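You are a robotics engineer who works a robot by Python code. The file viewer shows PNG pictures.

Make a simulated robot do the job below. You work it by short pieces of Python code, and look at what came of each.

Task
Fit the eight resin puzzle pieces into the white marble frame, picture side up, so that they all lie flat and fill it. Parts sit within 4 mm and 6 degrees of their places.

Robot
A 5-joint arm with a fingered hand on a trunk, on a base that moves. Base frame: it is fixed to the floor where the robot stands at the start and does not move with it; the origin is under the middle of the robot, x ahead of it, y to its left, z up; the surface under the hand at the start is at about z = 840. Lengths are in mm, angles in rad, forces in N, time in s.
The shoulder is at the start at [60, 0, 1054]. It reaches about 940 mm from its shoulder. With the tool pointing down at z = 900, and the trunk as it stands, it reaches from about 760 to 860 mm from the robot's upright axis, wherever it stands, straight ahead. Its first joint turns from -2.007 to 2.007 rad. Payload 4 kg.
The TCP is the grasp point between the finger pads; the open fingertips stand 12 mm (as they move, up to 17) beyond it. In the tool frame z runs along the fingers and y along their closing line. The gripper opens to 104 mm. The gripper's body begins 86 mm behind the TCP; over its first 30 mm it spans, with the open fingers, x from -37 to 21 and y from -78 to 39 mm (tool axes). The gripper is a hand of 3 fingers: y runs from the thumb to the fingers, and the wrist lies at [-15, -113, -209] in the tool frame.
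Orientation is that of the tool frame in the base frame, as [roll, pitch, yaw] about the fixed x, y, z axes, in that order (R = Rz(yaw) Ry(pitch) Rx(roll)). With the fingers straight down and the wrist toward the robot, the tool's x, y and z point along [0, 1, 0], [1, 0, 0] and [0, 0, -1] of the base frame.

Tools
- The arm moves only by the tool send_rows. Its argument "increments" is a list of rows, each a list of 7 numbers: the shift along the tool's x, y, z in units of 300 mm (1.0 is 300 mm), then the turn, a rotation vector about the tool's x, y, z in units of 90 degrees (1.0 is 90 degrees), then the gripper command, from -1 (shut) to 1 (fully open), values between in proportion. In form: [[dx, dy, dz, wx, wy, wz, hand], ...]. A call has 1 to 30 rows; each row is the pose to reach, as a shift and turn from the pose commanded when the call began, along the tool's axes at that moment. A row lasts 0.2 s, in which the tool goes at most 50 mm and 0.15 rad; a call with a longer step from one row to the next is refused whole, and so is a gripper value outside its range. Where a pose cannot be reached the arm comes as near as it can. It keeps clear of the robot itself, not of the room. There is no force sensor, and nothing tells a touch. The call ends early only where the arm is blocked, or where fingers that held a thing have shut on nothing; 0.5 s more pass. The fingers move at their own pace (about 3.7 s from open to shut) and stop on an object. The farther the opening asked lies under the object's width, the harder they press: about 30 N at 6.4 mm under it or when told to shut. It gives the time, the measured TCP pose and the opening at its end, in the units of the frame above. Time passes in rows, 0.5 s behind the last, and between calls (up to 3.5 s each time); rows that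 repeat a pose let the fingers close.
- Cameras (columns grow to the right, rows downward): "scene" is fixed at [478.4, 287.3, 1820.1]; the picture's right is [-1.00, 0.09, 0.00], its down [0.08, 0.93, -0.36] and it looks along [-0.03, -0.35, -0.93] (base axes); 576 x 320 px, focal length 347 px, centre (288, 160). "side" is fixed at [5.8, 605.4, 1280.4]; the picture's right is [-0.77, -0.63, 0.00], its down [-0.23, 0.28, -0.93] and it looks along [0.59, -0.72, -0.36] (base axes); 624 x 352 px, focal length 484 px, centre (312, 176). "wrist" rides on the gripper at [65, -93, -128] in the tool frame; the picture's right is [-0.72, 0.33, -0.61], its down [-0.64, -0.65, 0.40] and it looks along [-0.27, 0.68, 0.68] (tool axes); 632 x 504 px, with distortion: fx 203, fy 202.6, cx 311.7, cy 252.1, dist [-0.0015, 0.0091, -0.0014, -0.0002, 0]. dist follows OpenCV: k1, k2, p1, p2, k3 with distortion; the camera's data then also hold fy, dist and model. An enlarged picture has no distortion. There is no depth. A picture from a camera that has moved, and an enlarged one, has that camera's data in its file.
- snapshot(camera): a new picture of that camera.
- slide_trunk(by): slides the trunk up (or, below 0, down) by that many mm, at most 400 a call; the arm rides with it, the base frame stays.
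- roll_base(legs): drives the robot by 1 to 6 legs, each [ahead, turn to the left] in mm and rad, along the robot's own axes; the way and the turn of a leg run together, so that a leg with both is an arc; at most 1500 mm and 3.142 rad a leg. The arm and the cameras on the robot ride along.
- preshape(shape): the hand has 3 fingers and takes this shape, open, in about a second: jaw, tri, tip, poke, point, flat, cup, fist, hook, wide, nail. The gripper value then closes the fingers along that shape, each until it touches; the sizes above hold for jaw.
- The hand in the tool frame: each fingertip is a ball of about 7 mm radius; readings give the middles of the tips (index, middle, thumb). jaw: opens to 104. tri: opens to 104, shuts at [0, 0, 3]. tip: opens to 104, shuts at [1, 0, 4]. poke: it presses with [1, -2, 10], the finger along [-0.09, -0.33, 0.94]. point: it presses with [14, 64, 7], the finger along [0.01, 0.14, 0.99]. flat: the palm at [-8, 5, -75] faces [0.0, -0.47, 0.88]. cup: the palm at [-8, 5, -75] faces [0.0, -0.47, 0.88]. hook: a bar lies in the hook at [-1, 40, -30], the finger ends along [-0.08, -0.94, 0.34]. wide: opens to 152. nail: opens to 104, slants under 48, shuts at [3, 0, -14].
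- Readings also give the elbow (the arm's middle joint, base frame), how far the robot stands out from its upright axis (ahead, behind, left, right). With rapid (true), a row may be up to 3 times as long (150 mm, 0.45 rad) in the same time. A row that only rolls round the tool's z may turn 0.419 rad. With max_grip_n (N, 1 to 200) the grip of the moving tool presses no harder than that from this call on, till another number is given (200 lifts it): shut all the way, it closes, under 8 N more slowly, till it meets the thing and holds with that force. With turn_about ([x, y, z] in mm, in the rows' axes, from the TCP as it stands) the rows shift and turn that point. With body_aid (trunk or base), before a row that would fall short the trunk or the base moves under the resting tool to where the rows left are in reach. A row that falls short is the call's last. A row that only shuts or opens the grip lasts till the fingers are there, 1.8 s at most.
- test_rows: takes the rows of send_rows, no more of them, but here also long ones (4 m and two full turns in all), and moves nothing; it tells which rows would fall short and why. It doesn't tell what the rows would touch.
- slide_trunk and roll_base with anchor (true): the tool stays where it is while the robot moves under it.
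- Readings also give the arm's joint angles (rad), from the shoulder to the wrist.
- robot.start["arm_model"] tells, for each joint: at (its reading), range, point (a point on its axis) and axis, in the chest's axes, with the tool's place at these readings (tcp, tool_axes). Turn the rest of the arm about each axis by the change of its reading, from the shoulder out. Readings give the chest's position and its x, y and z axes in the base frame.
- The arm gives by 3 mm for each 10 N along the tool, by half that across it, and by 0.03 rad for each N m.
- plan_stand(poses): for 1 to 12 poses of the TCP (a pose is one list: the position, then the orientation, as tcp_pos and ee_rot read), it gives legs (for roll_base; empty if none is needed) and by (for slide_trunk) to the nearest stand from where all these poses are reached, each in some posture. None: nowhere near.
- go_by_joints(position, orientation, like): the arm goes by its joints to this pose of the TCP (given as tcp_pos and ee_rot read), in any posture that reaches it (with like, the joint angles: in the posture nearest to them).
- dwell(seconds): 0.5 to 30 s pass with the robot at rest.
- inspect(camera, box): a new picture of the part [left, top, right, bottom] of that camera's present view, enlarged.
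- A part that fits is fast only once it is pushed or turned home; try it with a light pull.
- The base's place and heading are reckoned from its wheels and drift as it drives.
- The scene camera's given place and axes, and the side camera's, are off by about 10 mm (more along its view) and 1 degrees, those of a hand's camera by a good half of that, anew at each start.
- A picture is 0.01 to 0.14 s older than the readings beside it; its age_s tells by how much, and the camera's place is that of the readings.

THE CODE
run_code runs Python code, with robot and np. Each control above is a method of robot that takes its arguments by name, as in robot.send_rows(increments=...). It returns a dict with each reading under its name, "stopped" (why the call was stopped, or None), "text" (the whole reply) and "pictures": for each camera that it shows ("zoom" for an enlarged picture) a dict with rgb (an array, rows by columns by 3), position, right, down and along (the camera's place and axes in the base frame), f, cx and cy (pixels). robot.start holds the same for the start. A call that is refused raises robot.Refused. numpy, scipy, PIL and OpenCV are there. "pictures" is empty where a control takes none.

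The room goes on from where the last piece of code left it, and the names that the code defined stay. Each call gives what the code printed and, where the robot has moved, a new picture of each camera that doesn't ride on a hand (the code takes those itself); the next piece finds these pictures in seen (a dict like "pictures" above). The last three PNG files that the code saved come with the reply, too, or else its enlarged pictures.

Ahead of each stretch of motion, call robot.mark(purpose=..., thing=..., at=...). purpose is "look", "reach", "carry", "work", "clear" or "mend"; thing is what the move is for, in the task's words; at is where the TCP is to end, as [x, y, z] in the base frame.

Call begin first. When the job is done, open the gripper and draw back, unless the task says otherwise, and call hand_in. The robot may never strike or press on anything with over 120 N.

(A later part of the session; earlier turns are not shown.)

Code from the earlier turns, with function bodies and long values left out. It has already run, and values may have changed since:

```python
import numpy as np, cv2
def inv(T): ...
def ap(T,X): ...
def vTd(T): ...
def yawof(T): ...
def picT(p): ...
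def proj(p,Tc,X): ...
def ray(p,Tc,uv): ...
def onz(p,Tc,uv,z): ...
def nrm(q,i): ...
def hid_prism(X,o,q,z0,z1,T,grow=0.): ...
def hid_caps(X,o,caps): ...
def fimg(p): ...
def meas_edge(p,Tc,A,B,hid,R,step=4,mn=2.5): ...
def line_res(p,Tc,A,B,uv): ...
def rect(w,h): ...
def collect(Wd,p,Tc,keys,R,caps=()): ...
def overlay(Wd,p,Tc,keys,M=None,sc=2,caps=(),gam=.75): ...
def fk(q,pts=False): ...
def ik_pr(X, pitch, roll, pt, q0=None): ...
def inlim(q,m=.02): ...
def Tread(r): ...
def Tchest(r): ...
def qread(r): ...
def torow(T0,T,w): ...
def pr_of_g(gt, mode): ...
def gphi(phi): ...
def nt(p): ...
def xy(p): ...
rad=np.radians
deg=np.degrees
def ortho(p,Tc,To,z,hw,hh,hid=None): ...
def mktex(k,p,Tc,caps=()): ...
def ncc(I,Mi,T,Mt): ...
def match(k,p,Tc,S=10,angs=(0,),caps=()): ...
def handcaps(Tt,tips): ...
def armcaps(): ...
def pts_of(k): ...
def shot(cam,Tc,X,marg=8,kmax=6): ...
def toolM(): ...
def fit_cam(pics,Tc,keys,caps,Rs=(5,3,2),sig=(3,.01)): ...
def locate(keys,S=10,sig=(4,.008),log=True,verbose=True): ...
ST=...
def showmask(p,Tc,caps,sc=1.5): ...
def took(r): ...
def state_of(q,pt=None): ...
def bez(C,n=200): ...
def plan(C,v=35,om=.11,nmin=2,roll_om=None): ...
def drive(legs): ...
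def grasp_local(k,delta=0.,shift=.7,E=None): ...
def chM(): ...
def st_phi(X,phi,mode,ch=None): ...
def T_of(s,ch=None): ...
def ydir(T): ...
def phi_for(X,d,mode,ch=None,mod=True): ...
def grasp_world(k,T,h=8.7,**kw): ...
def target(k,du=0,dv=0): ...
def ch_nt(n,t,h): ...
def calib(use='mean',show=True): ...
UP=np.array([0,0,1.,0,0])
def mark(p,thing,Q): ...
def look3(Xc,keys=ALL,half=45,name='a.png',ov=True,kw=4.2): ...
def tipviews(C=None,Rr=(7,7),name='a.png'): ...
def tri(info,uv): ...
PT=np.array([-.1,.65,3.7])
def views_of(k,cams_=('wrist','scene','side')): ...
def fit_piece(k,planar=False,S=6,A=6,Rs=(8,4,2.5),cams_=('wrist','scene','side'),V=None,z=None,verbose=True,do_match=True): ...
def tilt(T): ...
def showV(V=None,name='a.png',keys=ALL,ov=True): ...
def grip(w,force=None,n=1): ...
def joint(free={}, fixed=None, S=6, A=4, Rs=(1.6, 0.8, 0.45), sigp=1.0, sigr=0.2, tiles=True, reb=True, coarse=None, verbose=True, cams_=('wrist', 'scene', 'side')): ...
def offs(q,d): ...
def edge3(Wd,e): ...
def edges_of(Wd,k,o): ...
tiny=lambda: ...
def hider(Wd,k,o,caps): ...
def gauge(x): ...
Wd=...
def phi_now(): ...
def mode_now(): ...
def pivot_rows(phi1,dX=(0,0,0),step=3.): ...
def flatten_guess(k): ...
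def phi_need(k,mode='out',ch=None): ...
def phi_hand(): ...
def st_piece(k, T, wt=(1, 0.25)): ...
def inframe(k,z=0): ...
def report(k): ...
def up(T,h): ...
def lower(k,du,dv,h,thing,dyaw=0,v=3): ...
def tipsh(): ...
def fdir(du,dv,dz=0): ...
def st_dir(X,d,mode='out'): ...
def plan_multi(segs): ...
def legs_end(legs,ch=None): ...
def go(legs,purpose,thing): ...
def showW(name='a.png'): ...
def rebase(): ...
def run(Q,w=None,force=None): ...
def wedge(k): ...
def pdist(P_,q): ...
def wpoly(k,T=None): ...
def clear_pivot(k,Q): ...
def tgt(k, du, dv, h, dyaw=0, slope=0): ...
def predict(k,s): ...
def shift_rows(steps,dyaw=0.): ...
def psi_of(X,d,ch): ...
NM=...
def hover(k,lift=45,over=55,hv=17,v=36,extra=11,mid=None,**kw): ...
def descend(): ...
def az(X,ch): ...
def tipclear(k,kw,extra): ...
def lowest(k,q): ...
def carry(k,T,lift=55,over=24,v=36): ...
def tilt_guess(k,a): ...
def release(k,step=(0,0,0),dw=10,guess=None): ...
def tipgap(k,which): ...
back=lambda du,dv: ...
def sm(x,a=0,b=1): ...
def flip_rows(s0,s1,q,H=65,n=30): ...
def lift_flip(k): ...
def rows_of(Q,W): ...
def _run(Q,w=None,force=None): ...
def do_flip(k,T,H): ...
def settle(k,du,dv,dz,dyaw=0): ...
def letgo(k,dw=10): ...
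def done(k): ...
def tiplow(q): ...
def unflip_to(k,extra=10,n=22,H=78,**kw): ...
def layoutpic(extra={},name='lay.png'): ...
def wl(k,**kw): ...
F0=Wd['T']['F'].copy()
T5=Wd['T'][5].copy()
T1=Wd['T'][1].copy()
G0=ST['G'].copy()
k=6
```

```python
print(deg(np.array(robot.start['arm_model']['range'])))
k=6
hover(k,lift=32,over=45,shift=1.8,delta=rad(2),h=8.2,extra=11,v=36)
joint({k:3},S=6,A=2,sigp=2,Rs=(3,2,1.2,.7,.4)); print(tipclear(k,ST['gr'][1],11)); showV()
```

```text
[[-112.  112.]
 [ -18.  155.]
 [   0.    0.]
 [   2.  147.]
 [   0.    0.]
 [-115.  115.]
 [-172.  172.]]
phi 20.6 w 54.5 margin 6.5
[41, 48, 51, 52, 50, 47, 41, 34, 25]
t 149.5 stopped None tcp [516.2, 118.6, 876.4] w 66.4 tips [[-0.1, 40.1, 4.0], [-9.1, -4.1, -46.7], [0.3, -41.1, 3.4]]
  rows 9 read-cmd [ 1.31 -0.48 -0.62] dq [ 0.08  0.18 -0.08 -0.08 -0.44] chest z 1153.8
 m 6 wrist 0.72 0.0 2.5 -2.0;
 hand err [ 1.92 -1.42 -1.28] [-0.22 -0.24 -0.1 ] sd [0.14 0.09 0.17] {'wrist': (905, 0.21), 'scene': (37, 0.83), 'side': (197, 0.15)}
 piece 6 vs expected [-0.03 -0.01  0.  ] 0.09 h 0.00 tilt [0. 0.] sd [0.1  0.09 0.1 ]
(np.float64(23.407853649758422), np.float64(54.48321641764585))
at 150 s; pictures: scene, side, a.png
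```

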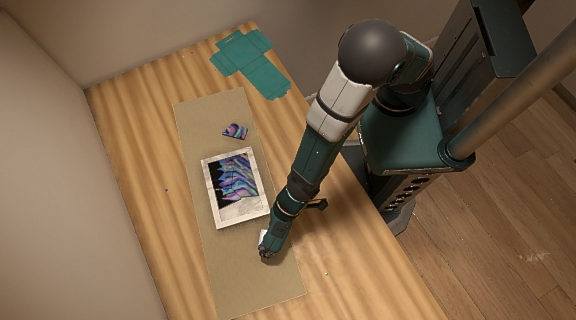

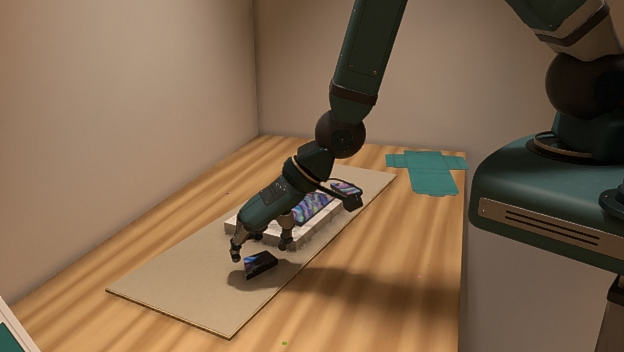

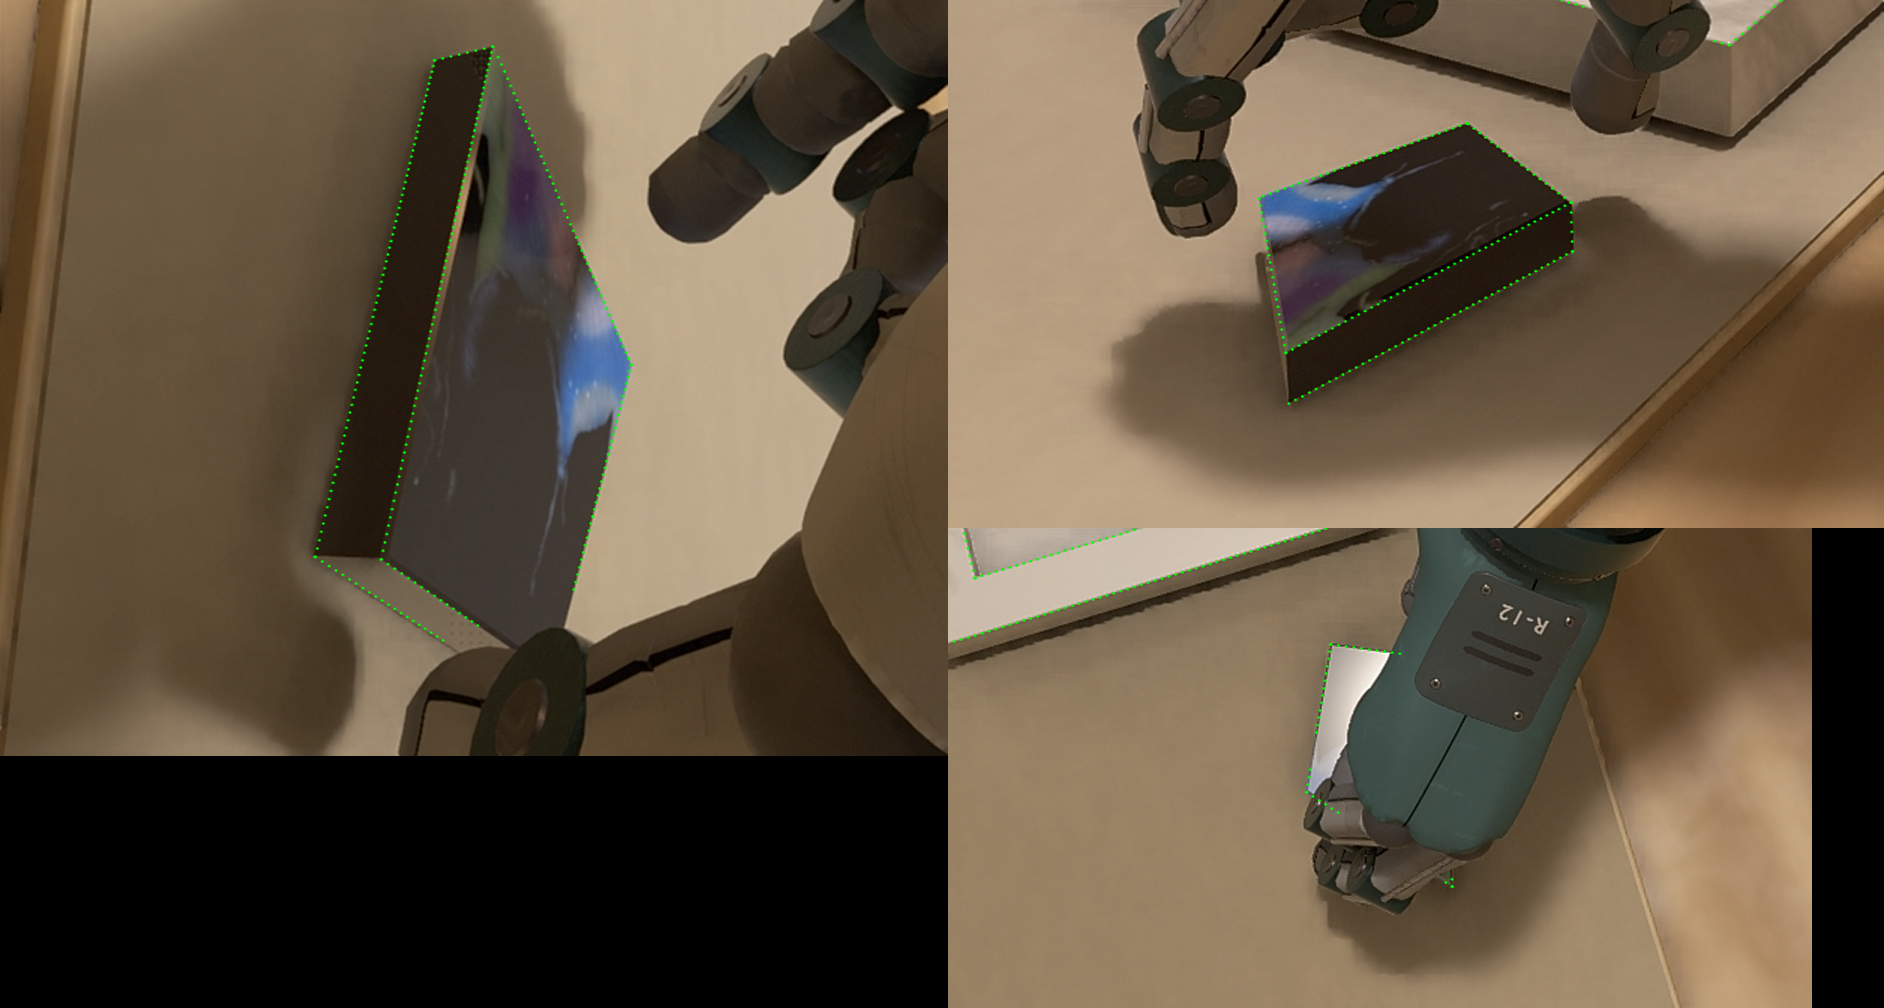

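```python
joint({1:3,5:3},S=0,cams_=('scene','side'),reb=False,Rs=(1.5,1,.7,.4)); [report(j) for j in (1,5)]
descend(); showV()
```

```text
hand err [0. 0. 0.] [-0.22 -0.24 -0.  ] sd [1. 1. 1.] {'scene': (276, 0.21), 'side': (26, 0.09)}
 piece 1 vs expected [ 0.03 -0.04  0.  ] -0.04 h 16.00 tilt [0. 0.] sd [0.1  0.11 0.13]
 piece 5 vs expected [ 0.01 -0.04  0.  ] -0.04 h 16.00 tilt [0. 0.] sd [0.12 0.11 0.14]
P1 off nominal [-1.81  2.47  0.  ] yaw -0.20 corner h [0. 0. 0. 0.] gaps [('wall+1+0', [2.34, 2.46]), (8, [3.88, 3.93]), (5, [1.32, 1.2])]
P5 off nominal [ 0.24 -2.05  0.  ] yaw -0.25 corner h [0. 0. 0. 0.] gaps [('wall-1+0', [0.67, 1.02]), (2, [-0.14, -0.09]), (1, [1.21, 1.33])]
t 150.9 stopped None tcp [513.2, 118.9, 861.3] w 66.4 tips [[-0.1, 40.1, 4.0], [-9.1, -4.1, -46.7], [0.3, -41.1, 3.4]]
  rows 5 read-cmd [ 0.26 -1.57  0.01] dq [ 0.06  0.15  0.   -0.1  -0.26] chest z 1153.8

 hand err [-0.94 -0.22  0.3 ] [-0.15 -0.12 -0.17] sd [0.16 0.1  0.18] {'wrist': (804, 0.2), 'scene': (46, 0.31), 'side': (170, 0.5)}
 piece 6 vs expected [-0.24  0.03  0.  ] -0.26 h 0.00 tilt [0. 0.] sd [0.1  0.09 0.09]
contact line toward wide end of COM 2.21 height 8.50 along -0.29 off bisector 1.7
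at 151 s; pictures: scene, side, a.png
```

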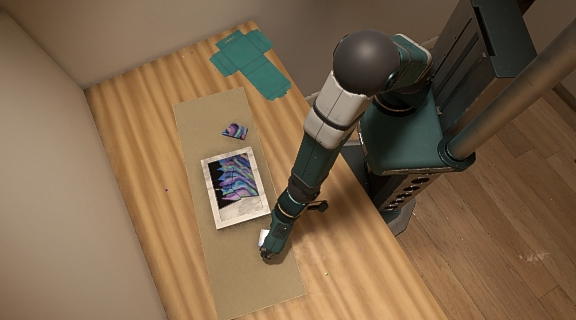

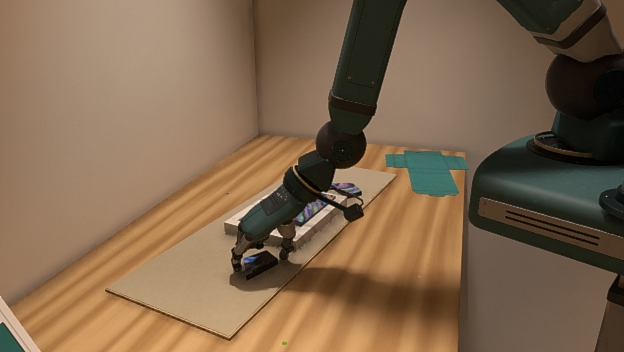

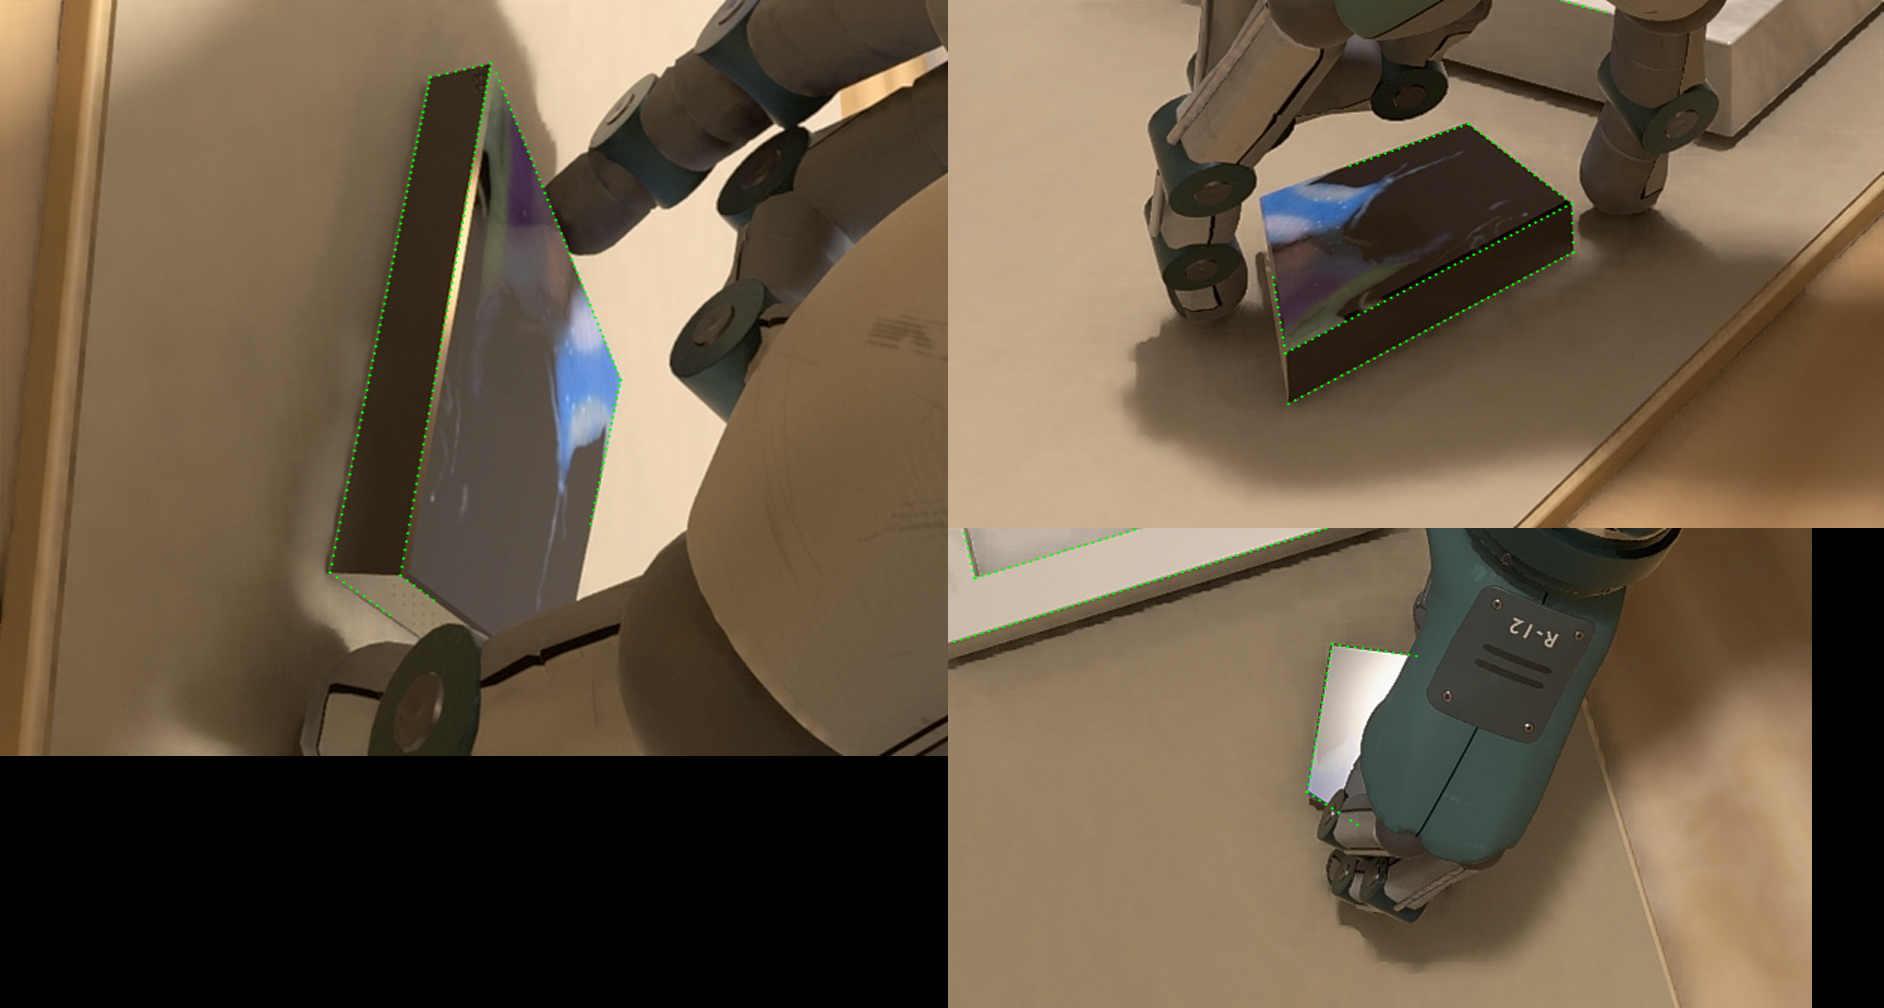

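```python
k=6
r=grip(0,5); joint({k:3},S=3,A=2); wedge(k); ST['held']=k; ST['G']=inv(toolM())@Wd['T'][k]
pn=phi_need(k,'in'); print('need',deg(pn),'now',deg(phi_now()))
Q=pivot_rows(pn-rad(9),[0,0,8.1-(ap(toolM(),PT)[2]-Wd['zm'])],step=4); cl=clear_pivot(k,Q); print(cl,len(Q))
assert min(cl.values())>5 and r['gripper_width']>46
mark('carry',NM[k]+', turned on the mat',Q); run(Q); flatten_guess(k); joint({k:6},A=5,S=6); wedge(k); showV()
print('need',deg(phi_need(k,'in')),'have',deg(phi_hand()))
```

```text
t 152.4 stopped None tcp [513.1, 119.0, 861.2] w 49.7 tips [[0.2, 30.1, 3.3], [-8.4, -3.8, -52.7], [0.1, -35.1, 3.0]]
  rows 1 read-cmd [ 0.16 -1.47 -0.09] dq [ 0.06  0.15  0.   -0.1  -0.26] chest z 1153.8
 m 6 wrist 0.67 -1.5 -2.0 -2.0;
 hand err [ 0.05  0.08 -0.11] [-0.13 -0.13 -0.03] sd [0.16 0.14 0.19] {'wrist': (792, 0.2), 'scene': (36, 0.85), 'side': (147, 0.18)}
 piece 6 vs expected [-1.66 -2.69  0.  ] 0.52 h 0.00 tilt [0. 0.] sd [0.11 0.11 0.09]
contact line toward wide end of COM 1.89 height 8.40 along 2.94 off bisector 1.1
need -24.50529648563939 now 20.4874955165014
{'F': 29.3} 15
t 155.9 stopped None tcp [514.8, 116.7, 860.9] w 49.1 tips [[0.2, 30.1, 3.3], [-9.0, -3.8, -56.3], [0.4, -35.0, 3.2]]
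  rows 15 read-cmd [ 0.99 -1.85  0.2 ] dq [ 0.1   0.09 -0.11  0.15 -0.4 ] chest z 1153.8
 m 6 wrist 0.96 -0.5 1.5 1.0;
 hand err [0.8  1.12 0.04] [ 0.04 -0.01 -0.05] sd [0.2  0.31 0.31] {'wrist': (143, 0.14), 'scene': (72, 0.16), 'side': (166, 0.22)}
 piece 6 vs expected [0.17 2.33 1.91] 1.01 h 1.61 tilt [3.49 0.67] sd [0.14 0.13 0.16 0.19 0.16 0.12]
 pinch in piece [0.67 0.51 6.58] phi in hand -30.06
contact line toward wide end of COM 1.09 height 6.58 along 3.49 off bisector 0.1
need -25.69866406602844 have -30.059253463023254
at 156 s; pictures: scene, side, a.png
```

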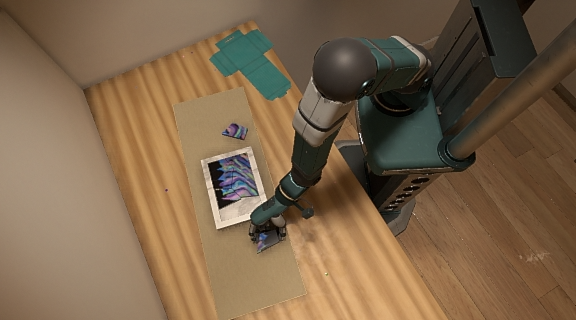

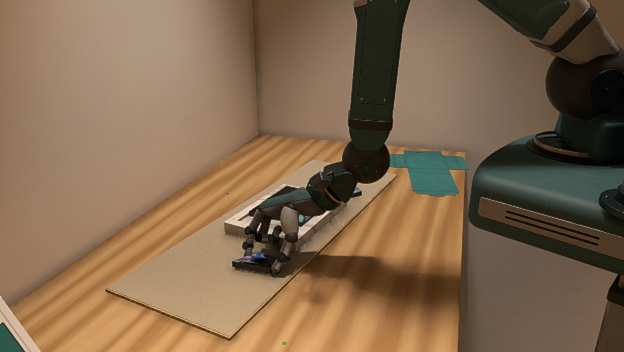

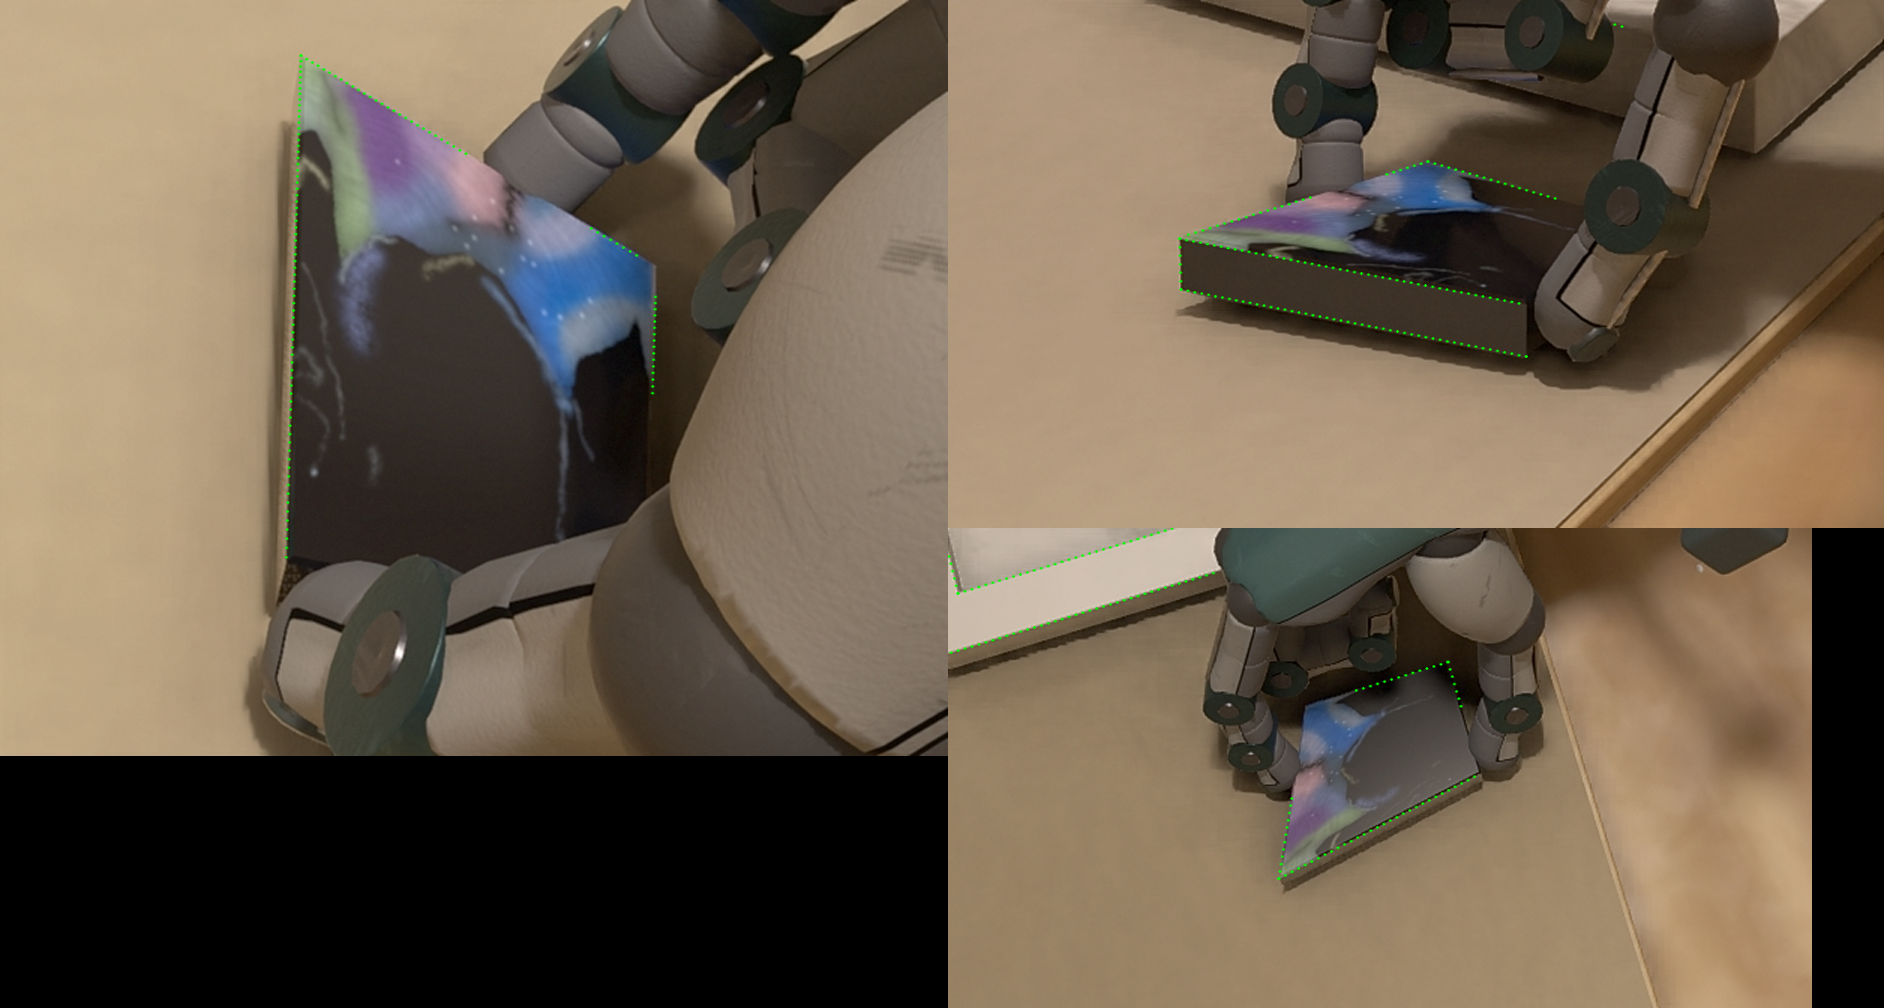

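```python
k=6
pn=phi_need(k,'in'); sb=st_phi(ap(up(target(k),20)@inv(ST['G']),PT),pn,'in'); so=state_of(ST['q'])
sa=so+(sb-so)*.11; sa[:2]=so[:2]; sa[2]=so[2]+22
print(deg(so[3:]),deg(sb[3:]))
Q=plan([so+UP*10,sa],v=20,om=.13); mark('carry',NM[k],Q); run(Q)
tilt_guess(k,4.5); joint({k:6},A=3,S=4,Rs=(3,2,1.2,.7,.4)); wedge(k); print('need',deg(phi_need(k,'in')),'have',deg(phi_hand())); showV()
def pathinfo(Q):
    for q in Q:
        T=chM()@fk(q); P=ap(inv(Wd['T']['F'])@T,[PT,[-15,-113,-209],[65,-93,-128],[-28,-20,-100]]); print(P.round().astype(int).tolist(),round(lowest(ST['held'],q)) if ST['held'] else '')
keep=ST['pmode'],ST['offR']; ST['pmode']='in'; ST['offR']=np.eye(4); s1=st_piece(k,tgt(k,-1.8,4.5,20,slope=3.5),wt=(1,.05)); predict(k,s1); Q=flip_rows(state_of(ST['q']),s1,ST['q'],H=50); ST['pmode'],ST['offR']=keep
pathinfo(Q); print(deg(Q[-1]))
```

```text
[131.76  47.73] [ 223.99 -141.35]
t 157.5 stopped None tcp [516.2, 118.8, 883.1] w 49.1 tips [[0.2, 30.1, 3.3], [-9.0, -3.8, -56.3], [0.4, -35.0, 3.2]]
  rows 6 read-cmd [ 1.99 -0.66 -0.06] dq [ 0.05  0.13 -0.35  0.35 -0.35] chest z 1153.8
 m 6 wrist 0.72 0.5 1.5 1.0;
 hand err [-0.79 -0.36  0.27] [-0.07 -0.01  0.08] sd [0.21 0.3  0.34] {'wrist': (181, 0.17), 'scene': (60, 0.08), 'side': (189, 0.17)}
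 piece 6 vs expected [-0.27  0.49 -0.83] -0.16 h 22.80 tilt [-5.76  2.95] sd [0.12 0.1  0.1  0.13 0.12 0.1 ]
 pinch in piece [ 0.67 -0.38  7.58] phi in hand -21.94
contact line toward wide end of COM 0.70 height 7.58 along 2.68 off bisector 0.2
need -25.680856639035866 have -21.9384275895219
P6 off nominal [-1.83  4.38 20.  ] yaw 0.12 corner h [20.09 22.24 19.73 17.91] gaps [('wall+1+0', [2.39, 2.46]), ('wall+0+1', [-3.69, -3.82]), (1, [3.12, 2.44])]
tip bottoms (index, thumb) u,v,h [-2.38 78.96 19.18 60.52 66.1  21.52]
[[-48, 173, 40], [-146, 95, 247], [-138, 194, 188], [-60, 119, 134]] 26
[[-46, 171, 49], [-138, 98, 260], [-135, 195, 196], [-54, 120, 145]] 33
[[-43, 167, 56], [-125, 103, 274], [-132, 195, 204], [-45, 124, 156]] 37
[[-41, 164, 63], [-112, 108, 287], [-128, 193, 210], [-36, 127, 166]] 41
[[-38, 160, 68], [-99, 114, 297], [-124, 192, 216], [-28, 131, 173]] 43
[[-35, 156, 73], [-86, 119, 306], [-121, 189, 221], [-20, 135, 179]] 45
[[-32, 153, 76], [-73, 124, 313], [-117, 186, 225], [-13, 139, 183]] 47
[[-30, 149, 79], [-61, 130, 317], [-113, 182, 228], [-6, 143, 185]] 47
[[-27, 145, 80], [-49, 135, 320], [-108, 177, 231], [1, 147, 186]] 47
[[-24, 142, 80], [-37, 140, 322], [-103, 172, 233], [6, 151, 185]] 46
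[[-21, 138, 80], [-26, 145, 322], [-98, 166, 234], [12, 155, 183]] 45
[[-18, 134, 80], [-15, 149, 322], [-92, 160, 236], [16, 158, 181]] 45
[[-16, 131, 80], [-4, 153, 321], [-85, 154, 239], [20, 161, 179]] 45
[[-13, 127, 80], [6, 157, 319], [-78, 147, 241], [24, 164, 177]] 45
[[-10, 124, 80], [17, 161, 318], [-70, 140, 243], [27, 166, 174]] 46
[[-7, 120, 80], [26, 164, 316], [-60, 133, 246], [30, 167, 172]] 47
[[-5, 116, 80], [36, 166, 313], [-51, 126, 248], [32, 168, 169]] 49
[[-2, 113, 80], [46, 168, 311], [-40, 119, 250], [34, 169, 167]] 50
[[1, 109, 80], [55, 170, 308], [-29, 112, 252], [36, 168, 165]] 52
[[4, 105, 79], [64, 171, 303], [-16, 106, 252], [37, 168, 162]] 53
[[6, 102, 76], [74, 171, 298], [-3, 99, 250], [39, 166, 158]] 52
[[9, 98, 73], [83, 171, 291], [10, 92, 247], [40, 165, 154]] 51
[[12, 95, 68], [92, 170, 283], [24, 86, 242], [42, 162, 149]] 49
[[15, 91, 63], [102, 168, 275], [39, 80, 236], [44, 159, 144]] 46
[[17, 87, 59], [112, 166, 267], [53, 74, 229], [46, 156, 139]] 42
[[20, 84, 54], [122, 163, 258], [68, 68, 221], [49, 152, 135]] 39
[[23, 80, 50], [132, 160, 250], [83, 62, 212], [52, 147, 131]] 36
[[26, 76, 47], [142, 156, 243], [98, 56, 204], [55, 142, 129]] 35
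[[28, 74, 44], [149, 153, 238], [108, 53, 197], [58, 138, 127]] 34
[[28, 73, 44], [153, 151, 235], [113, 51, 194], [59, 136, 127]] 34
[ -32.84   71.79   47.34  102.25 -140.78]
at 158 s; pictures: scene, side, a.png
```

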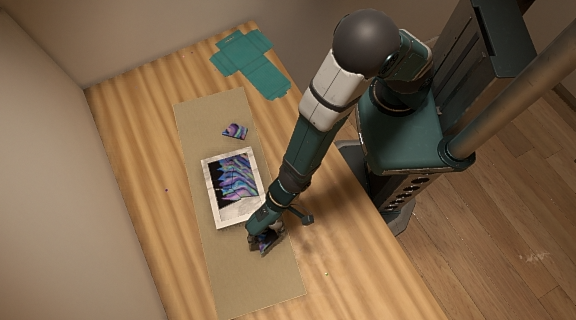

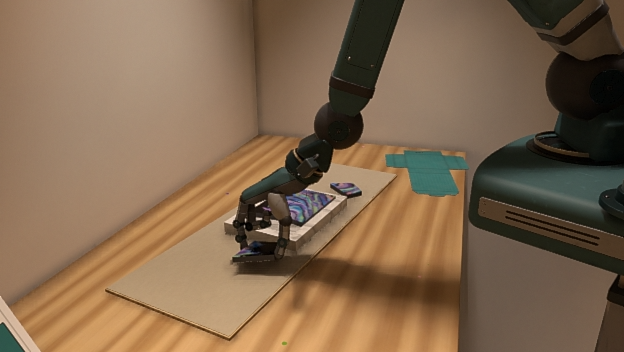

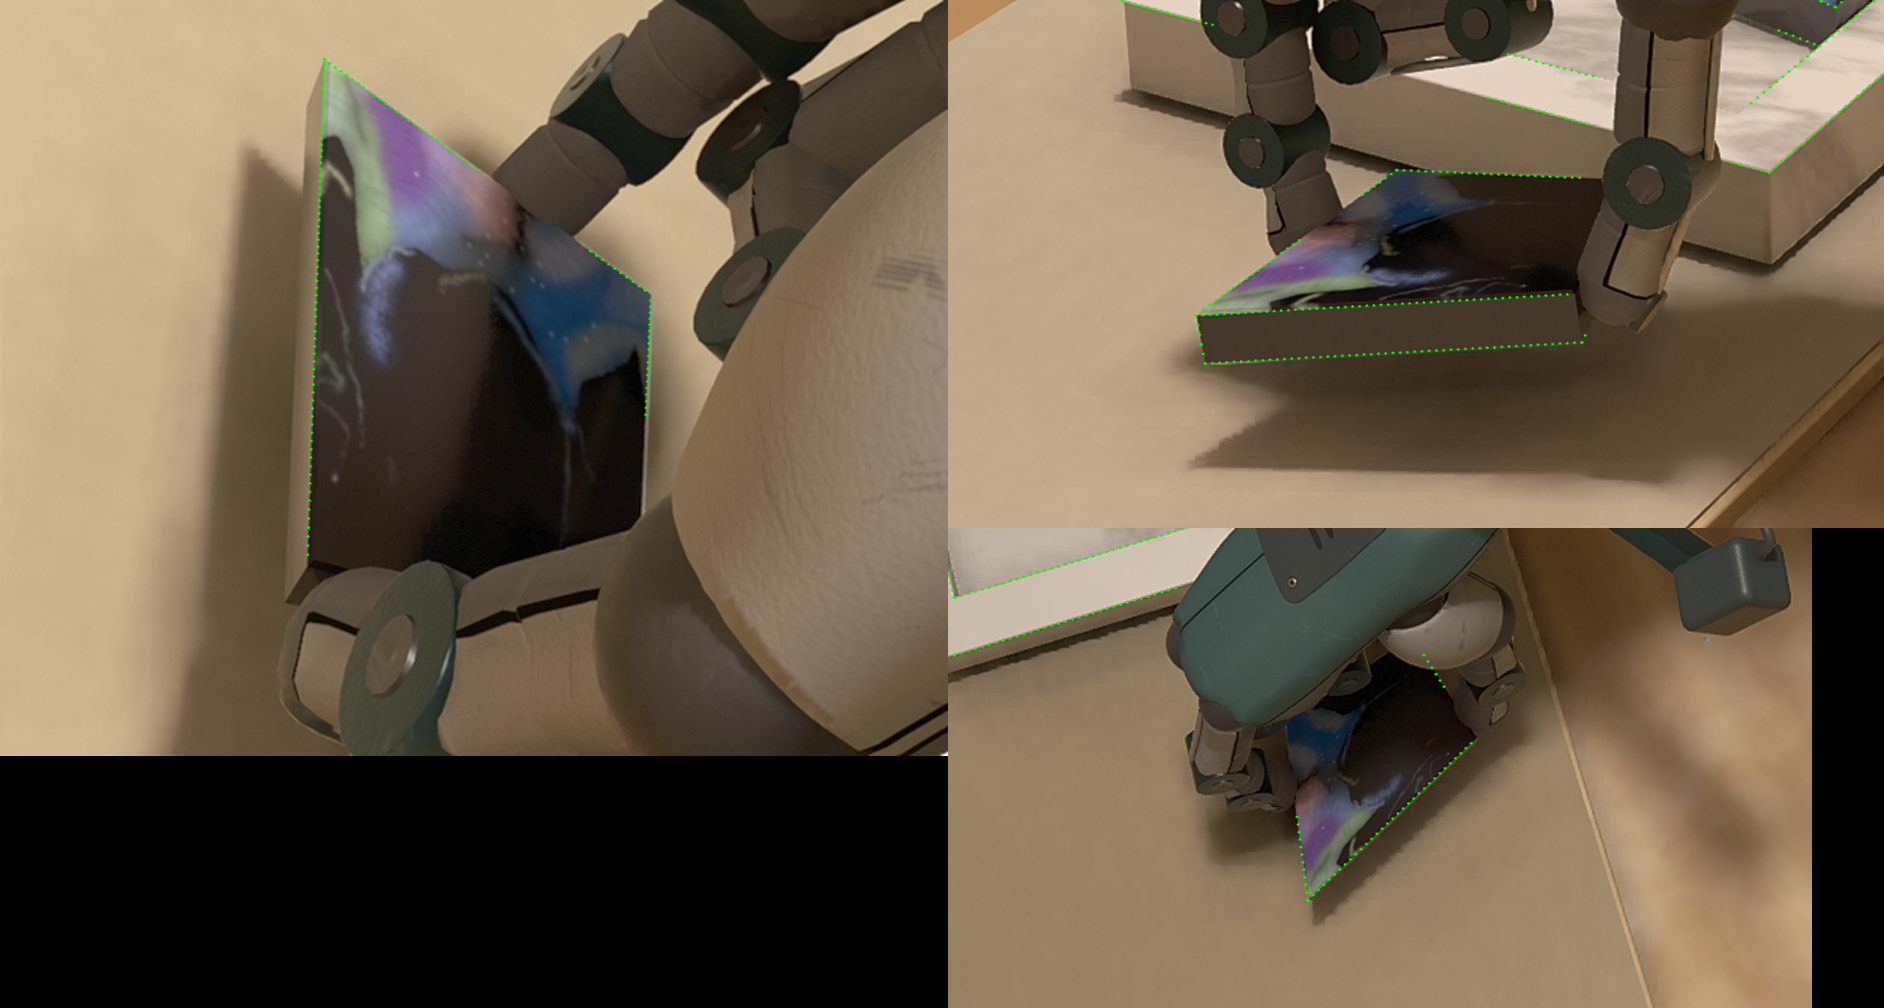

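```python
k=6
ST['pmode']='in'; ST['offR']=np.eye(4); s1=st_piece(k,tgt(k,-1.8,4.5,20,slope=3),wt=(1,.05)); predict(k,s1); Q=flip_rows(state_of(ST['q']),s1,ST['q'],H=42)
print(deg(Q[-1]),[round(lowest(k,q)) for q in Q])
t=robot.test_rows(increments=rows_of(Q,0))['text']; print(t); assert t.startswith('every row')
assert min(lowest(k,q) for q in Q[4:])>32
mark('carry',NM[k],Q); run(Q)
joint({k:6},A=4,S=5,Rs=(5,3,2,1.2,.7,.4),sigp=3,sigr=.4,coarse=[5,1]); wedge(k); report(k); tipsh(); showV()
```

```text
P6 off nominal [-1.83  4.37 20.  ] yaw 0.11 corner h [19.73 22.01 20.18 17.98] gaps [('wall+1+0', [2.38, 2.45]), ('wall+0+1', [-3.68, -3.79]), (1, [3.11, 2.45])]
tip bottoms (index, thumb) u,v,h [-2.32 78.99 19.44 60.6  66.11 21.23]
[ -32.84   72.52   46.13  103.32 -140.74] [25, 30, 33, 36, 37, 39, 39, 39, 39, 38, 37, 37, 37, 37, 38, 39, 41, 42, 44, 45, 45, 45, 44, 42, 39, 37, 35, 34, 34, 34]
every row is in reach
fingertips at the last pose, as now bent (base frame): [[583.0, 36.0, 892.0], [615.0, 70.0, 943.0], [648.0, 36.0, 895.0]]
t 164.0 stopped None tcp [612.6, 38.5, 897.2] w 49.0 tips [[0.2, 30.1, 3.3], [-9.0, -3.8, -56.3], [0.4, -35.0, 3.2]]
  rows 30 read-cmd [1.44 0.74 1.1 ] dq [-0.16  0.36 -0.93  0.56  0.13] chest z 1153.8
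 m 5 0.99 2.5 -1.0; m 1 0.99 0.5 -2.0; m 6 wrist 0.96 0.5 0.0 1.0;
 hand err [-0.17  2.42  1.28] [-0.12 -0.03 -0.02] sd [0.05 0.06 0.12] {'wrist': (2346, 0.27), 'scene': (0, 0.0), 'side': (141, 0.17)}
 piece 6 vs expected [-0.2   2.83  1.35] 0.62 h 37.36 tilt [3.34 2.93] sd [0.13 0.09 0.11 0.12 0.17 0.13]
 pinch in piece [ 0.26 -0.23  7.49] phi in hand -21.83
contact line toward wide end of COM 1.13 height 7.49 along 2.64 off bisector -0.5
P6 off nominal [-1.47  7.18 21.35] yaw 0.73 corner h [20.94 23.37 21.71 19.26] gaps [('wall+1+0', [2.26, 1.94]), ('wall+0+1', [-6.31, -6.92]), (1, [6.11, 4.72])]
tip bottoms (index, thumb) u,v,h [-1.97 81.4  20.7  60.86 68.51 22.53]
at 164 s; pictures: scene, side, a.png
```

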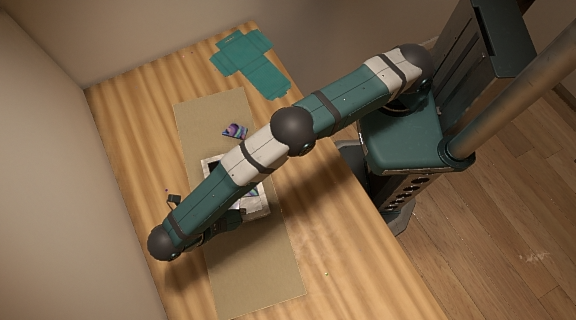

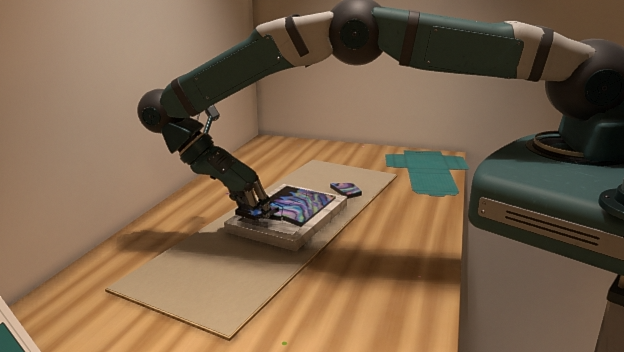

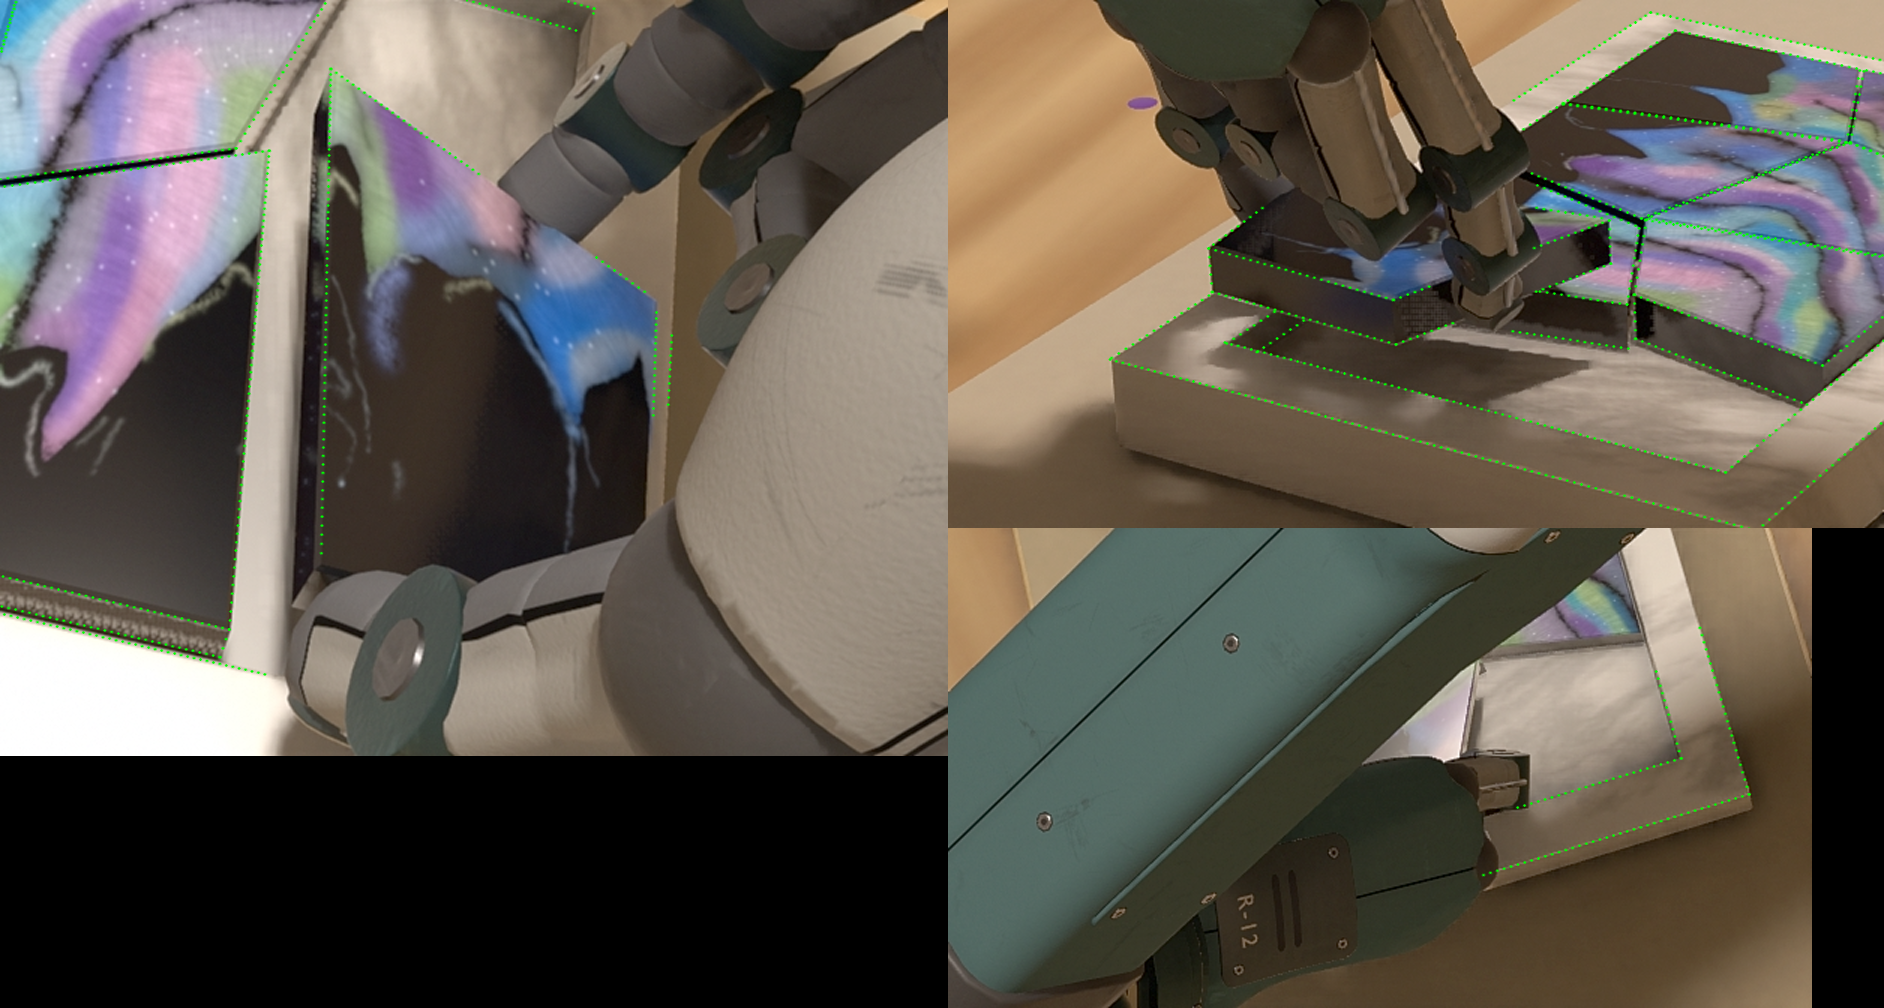

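```python
k=6
Q=shift_rows([(-.2,-2.2,-3),(-.3,-3.4,-7),(-.3,-3.6,-11),(-.3,-3.7,-13.8),(.2,-5.6,-13.9),(.7,-7.5,-13.9),(1.1,-9.2,-13.9)],dyaw=-.5); mark('carry',NM[k],Q); run(Q)
Wd['T'][1]=target(1,-0.9,-1.1)
joint({k:6,1:3},A=2,S=3,Rs=(2,1.2,.7,.4)); wedge(k); report(k); report(1); tipsh(); showV()
```

```text
t 165.7 stopped None tcp [614.8, 30.6, 883.3] w 49.0 tips [[0.2, 30.1, 3.3], [-9.0, -3.8, -56.3], [-0.8, -34.9, 3.5]]
  rows 7 read-cmd [0.68 1.61 1.11] dq [-0.17  0.41 -0.83  0.66 -0.15] chest z 1153.8
 m 6 wrist 0.96 0.0 0.0 1.0; m 1 wrist 0.99 0.5 0.0 -1.0;
 hand err [-0.22 -0.31  0.08] [-0.02  0.11  0.14] sd [0.06 0.08 0.15] {'wrist': (2429, 0.33), 'scene': (0, 0.0), 'side': (164, 0.22)}
 piece 6 vs expected [-0.35  0.14 -0.01] 0.54 h 23.46 tilt [1.56 2.65] sd [0.14 0.09 0.11 0.13 0.18 0.13]
 piece 1 vs expected [ 0.15 -0.26  0.  ] -0.68 h 16.00 tilt [0. 0.] sd [0.06 0.08 0.08]
 pinch in piece [ 0.07 -0.26  7.54] phi in hand -24.05
contact line toward wide end of COM 1.29 height 7.54 along 2.52 off bisector -0.8
P6 off nominal [-0.72 -1.87  7.45] yaw -0.26 corner h [7.77 9.09 6.94 6.02] gaps [('wall+1+0', [1.14, 1.42]), ('wall+0+1', [2.42, 2.62]), (1, [0.8, 0.02])]
P1 off nominal [-0.81 -1.39  0.  ] yaw -0.68 corner h [0. 0. 0. 0.] gaps [('wall+1+0', [1.11, 1.72]), (8, [0.11, 0.59]), (5, [0.38, 0.58])]
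tip bottoms (index, thumb) u,v,h [-1.   72.66  6.96 61.52 58.32  8.63]
at 166 s; pictures: scene, side, a.png
```

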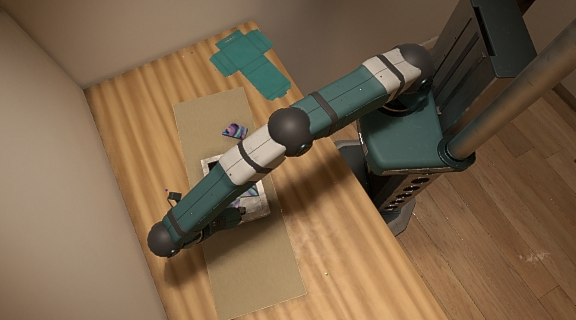

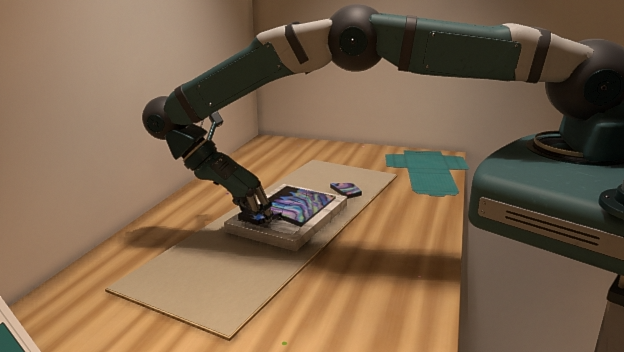

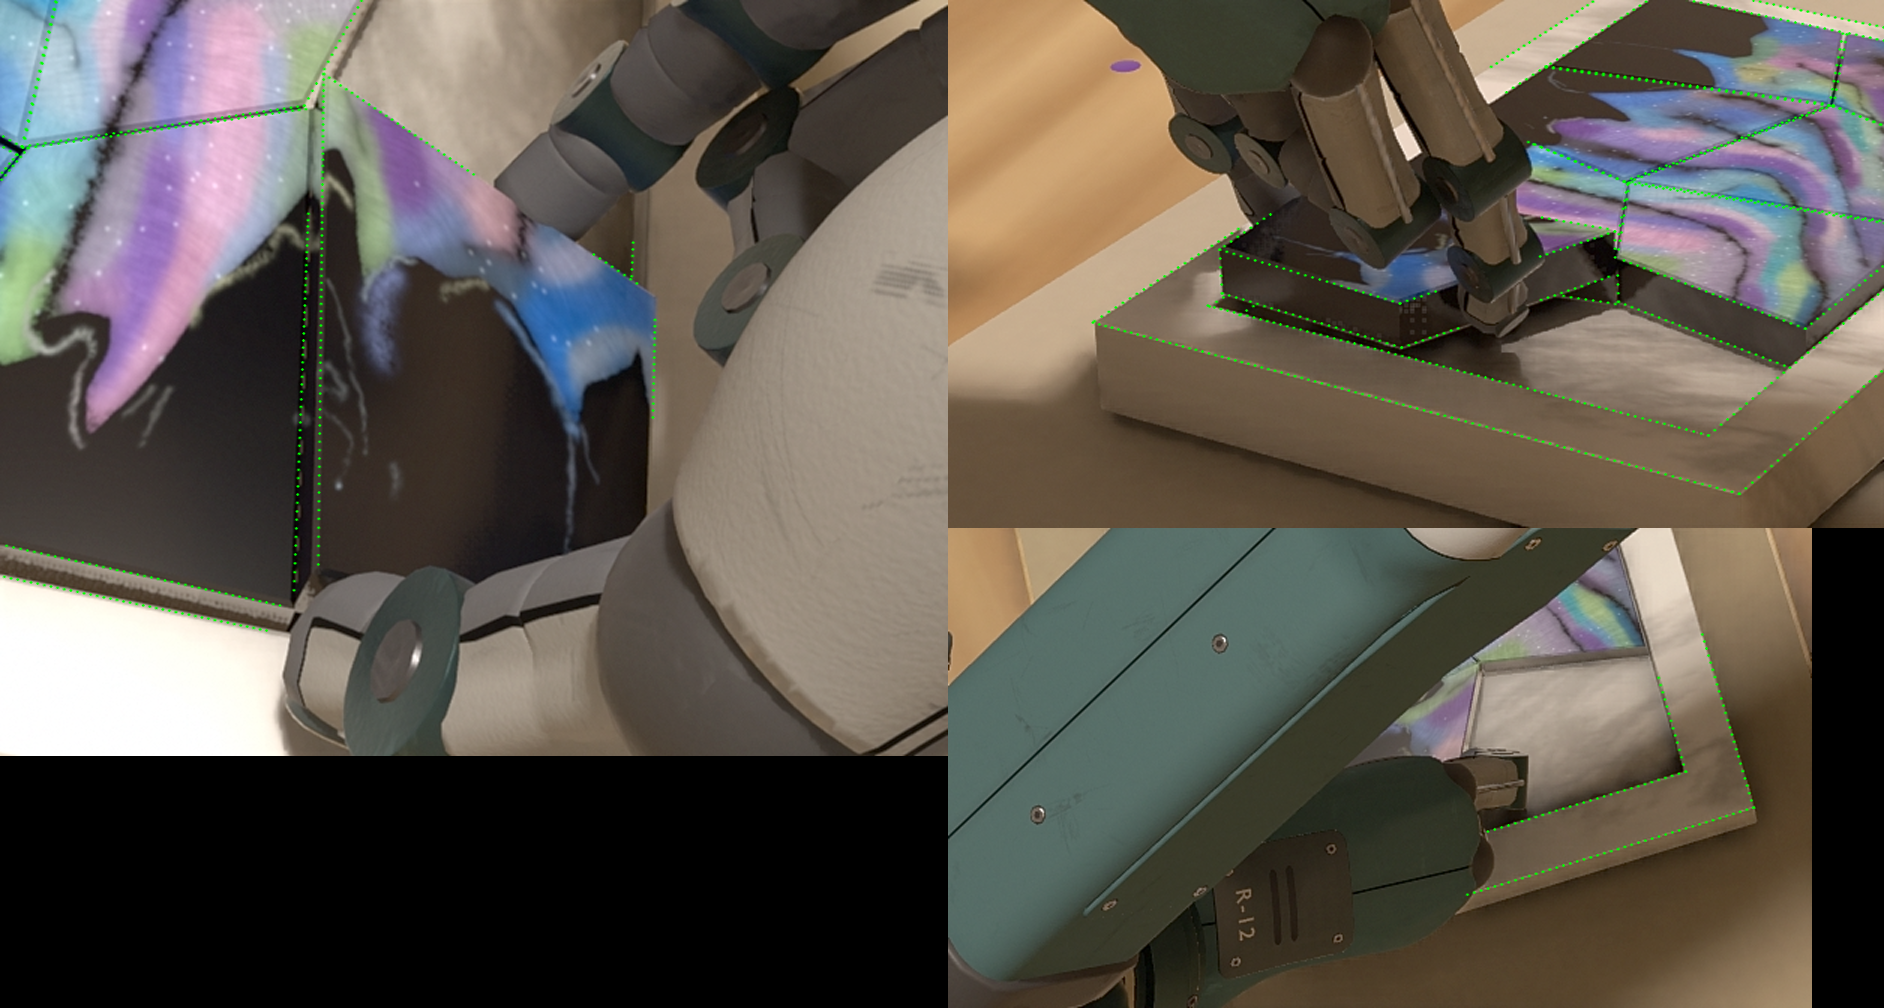

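```python
release(6,step=(0.3,-0.3,-2.1),dw=10); print(tipgap(6,0),tipgap(6,2))
```

```text
t 167.9 stopped None tcp [616.2, 28.0, 882.6] w 59.7 tips [[0.3, 34.2, 3.7], [-9.0, -3.8, -56.3], [-1.2, -41.1, 3.0]]
  rows 3 read-cmd [ 1.72 -0.75  2.51] dq [ 0.02  0.26 -0.65  0.52 -0.27] chest z 1153.8
 m 6 wrist 0.96 1.0 0.5 0.0;
 hand err [ 0.16 -0.98  0.42] [ 0.08  0.09 -0.03] sd [0.05 0.07 0.15] {'wrist': (2286, 0.34), 'scene': (0, 0.0), 'side': (90, 0.28)}
 piece 6 vs expected [-1.06 -0.14  0.26] 0.97 h 16.26 tilt [0.72 0.34] sd [0.13 0.09 0.09 0.1  0.14 0.13]
P6 off nominal [-1.49 -2.1   0.26] yaw 0.71 corner h [ 0.03  0.52  0.5  -0.09] gaps [('wall+1+0', [2.28, 1.93]), ('wall+0+1', [2.9, 2.36]), (1, [1.12, -0.77])]
tip bottoms (index, thumb) u,v,h [-5.92 72.64  5.1  66.98 55.74  7.13]
1.3879364843411173 4.413524341140487
at 168 s; pictures: scene, side, a.png
```

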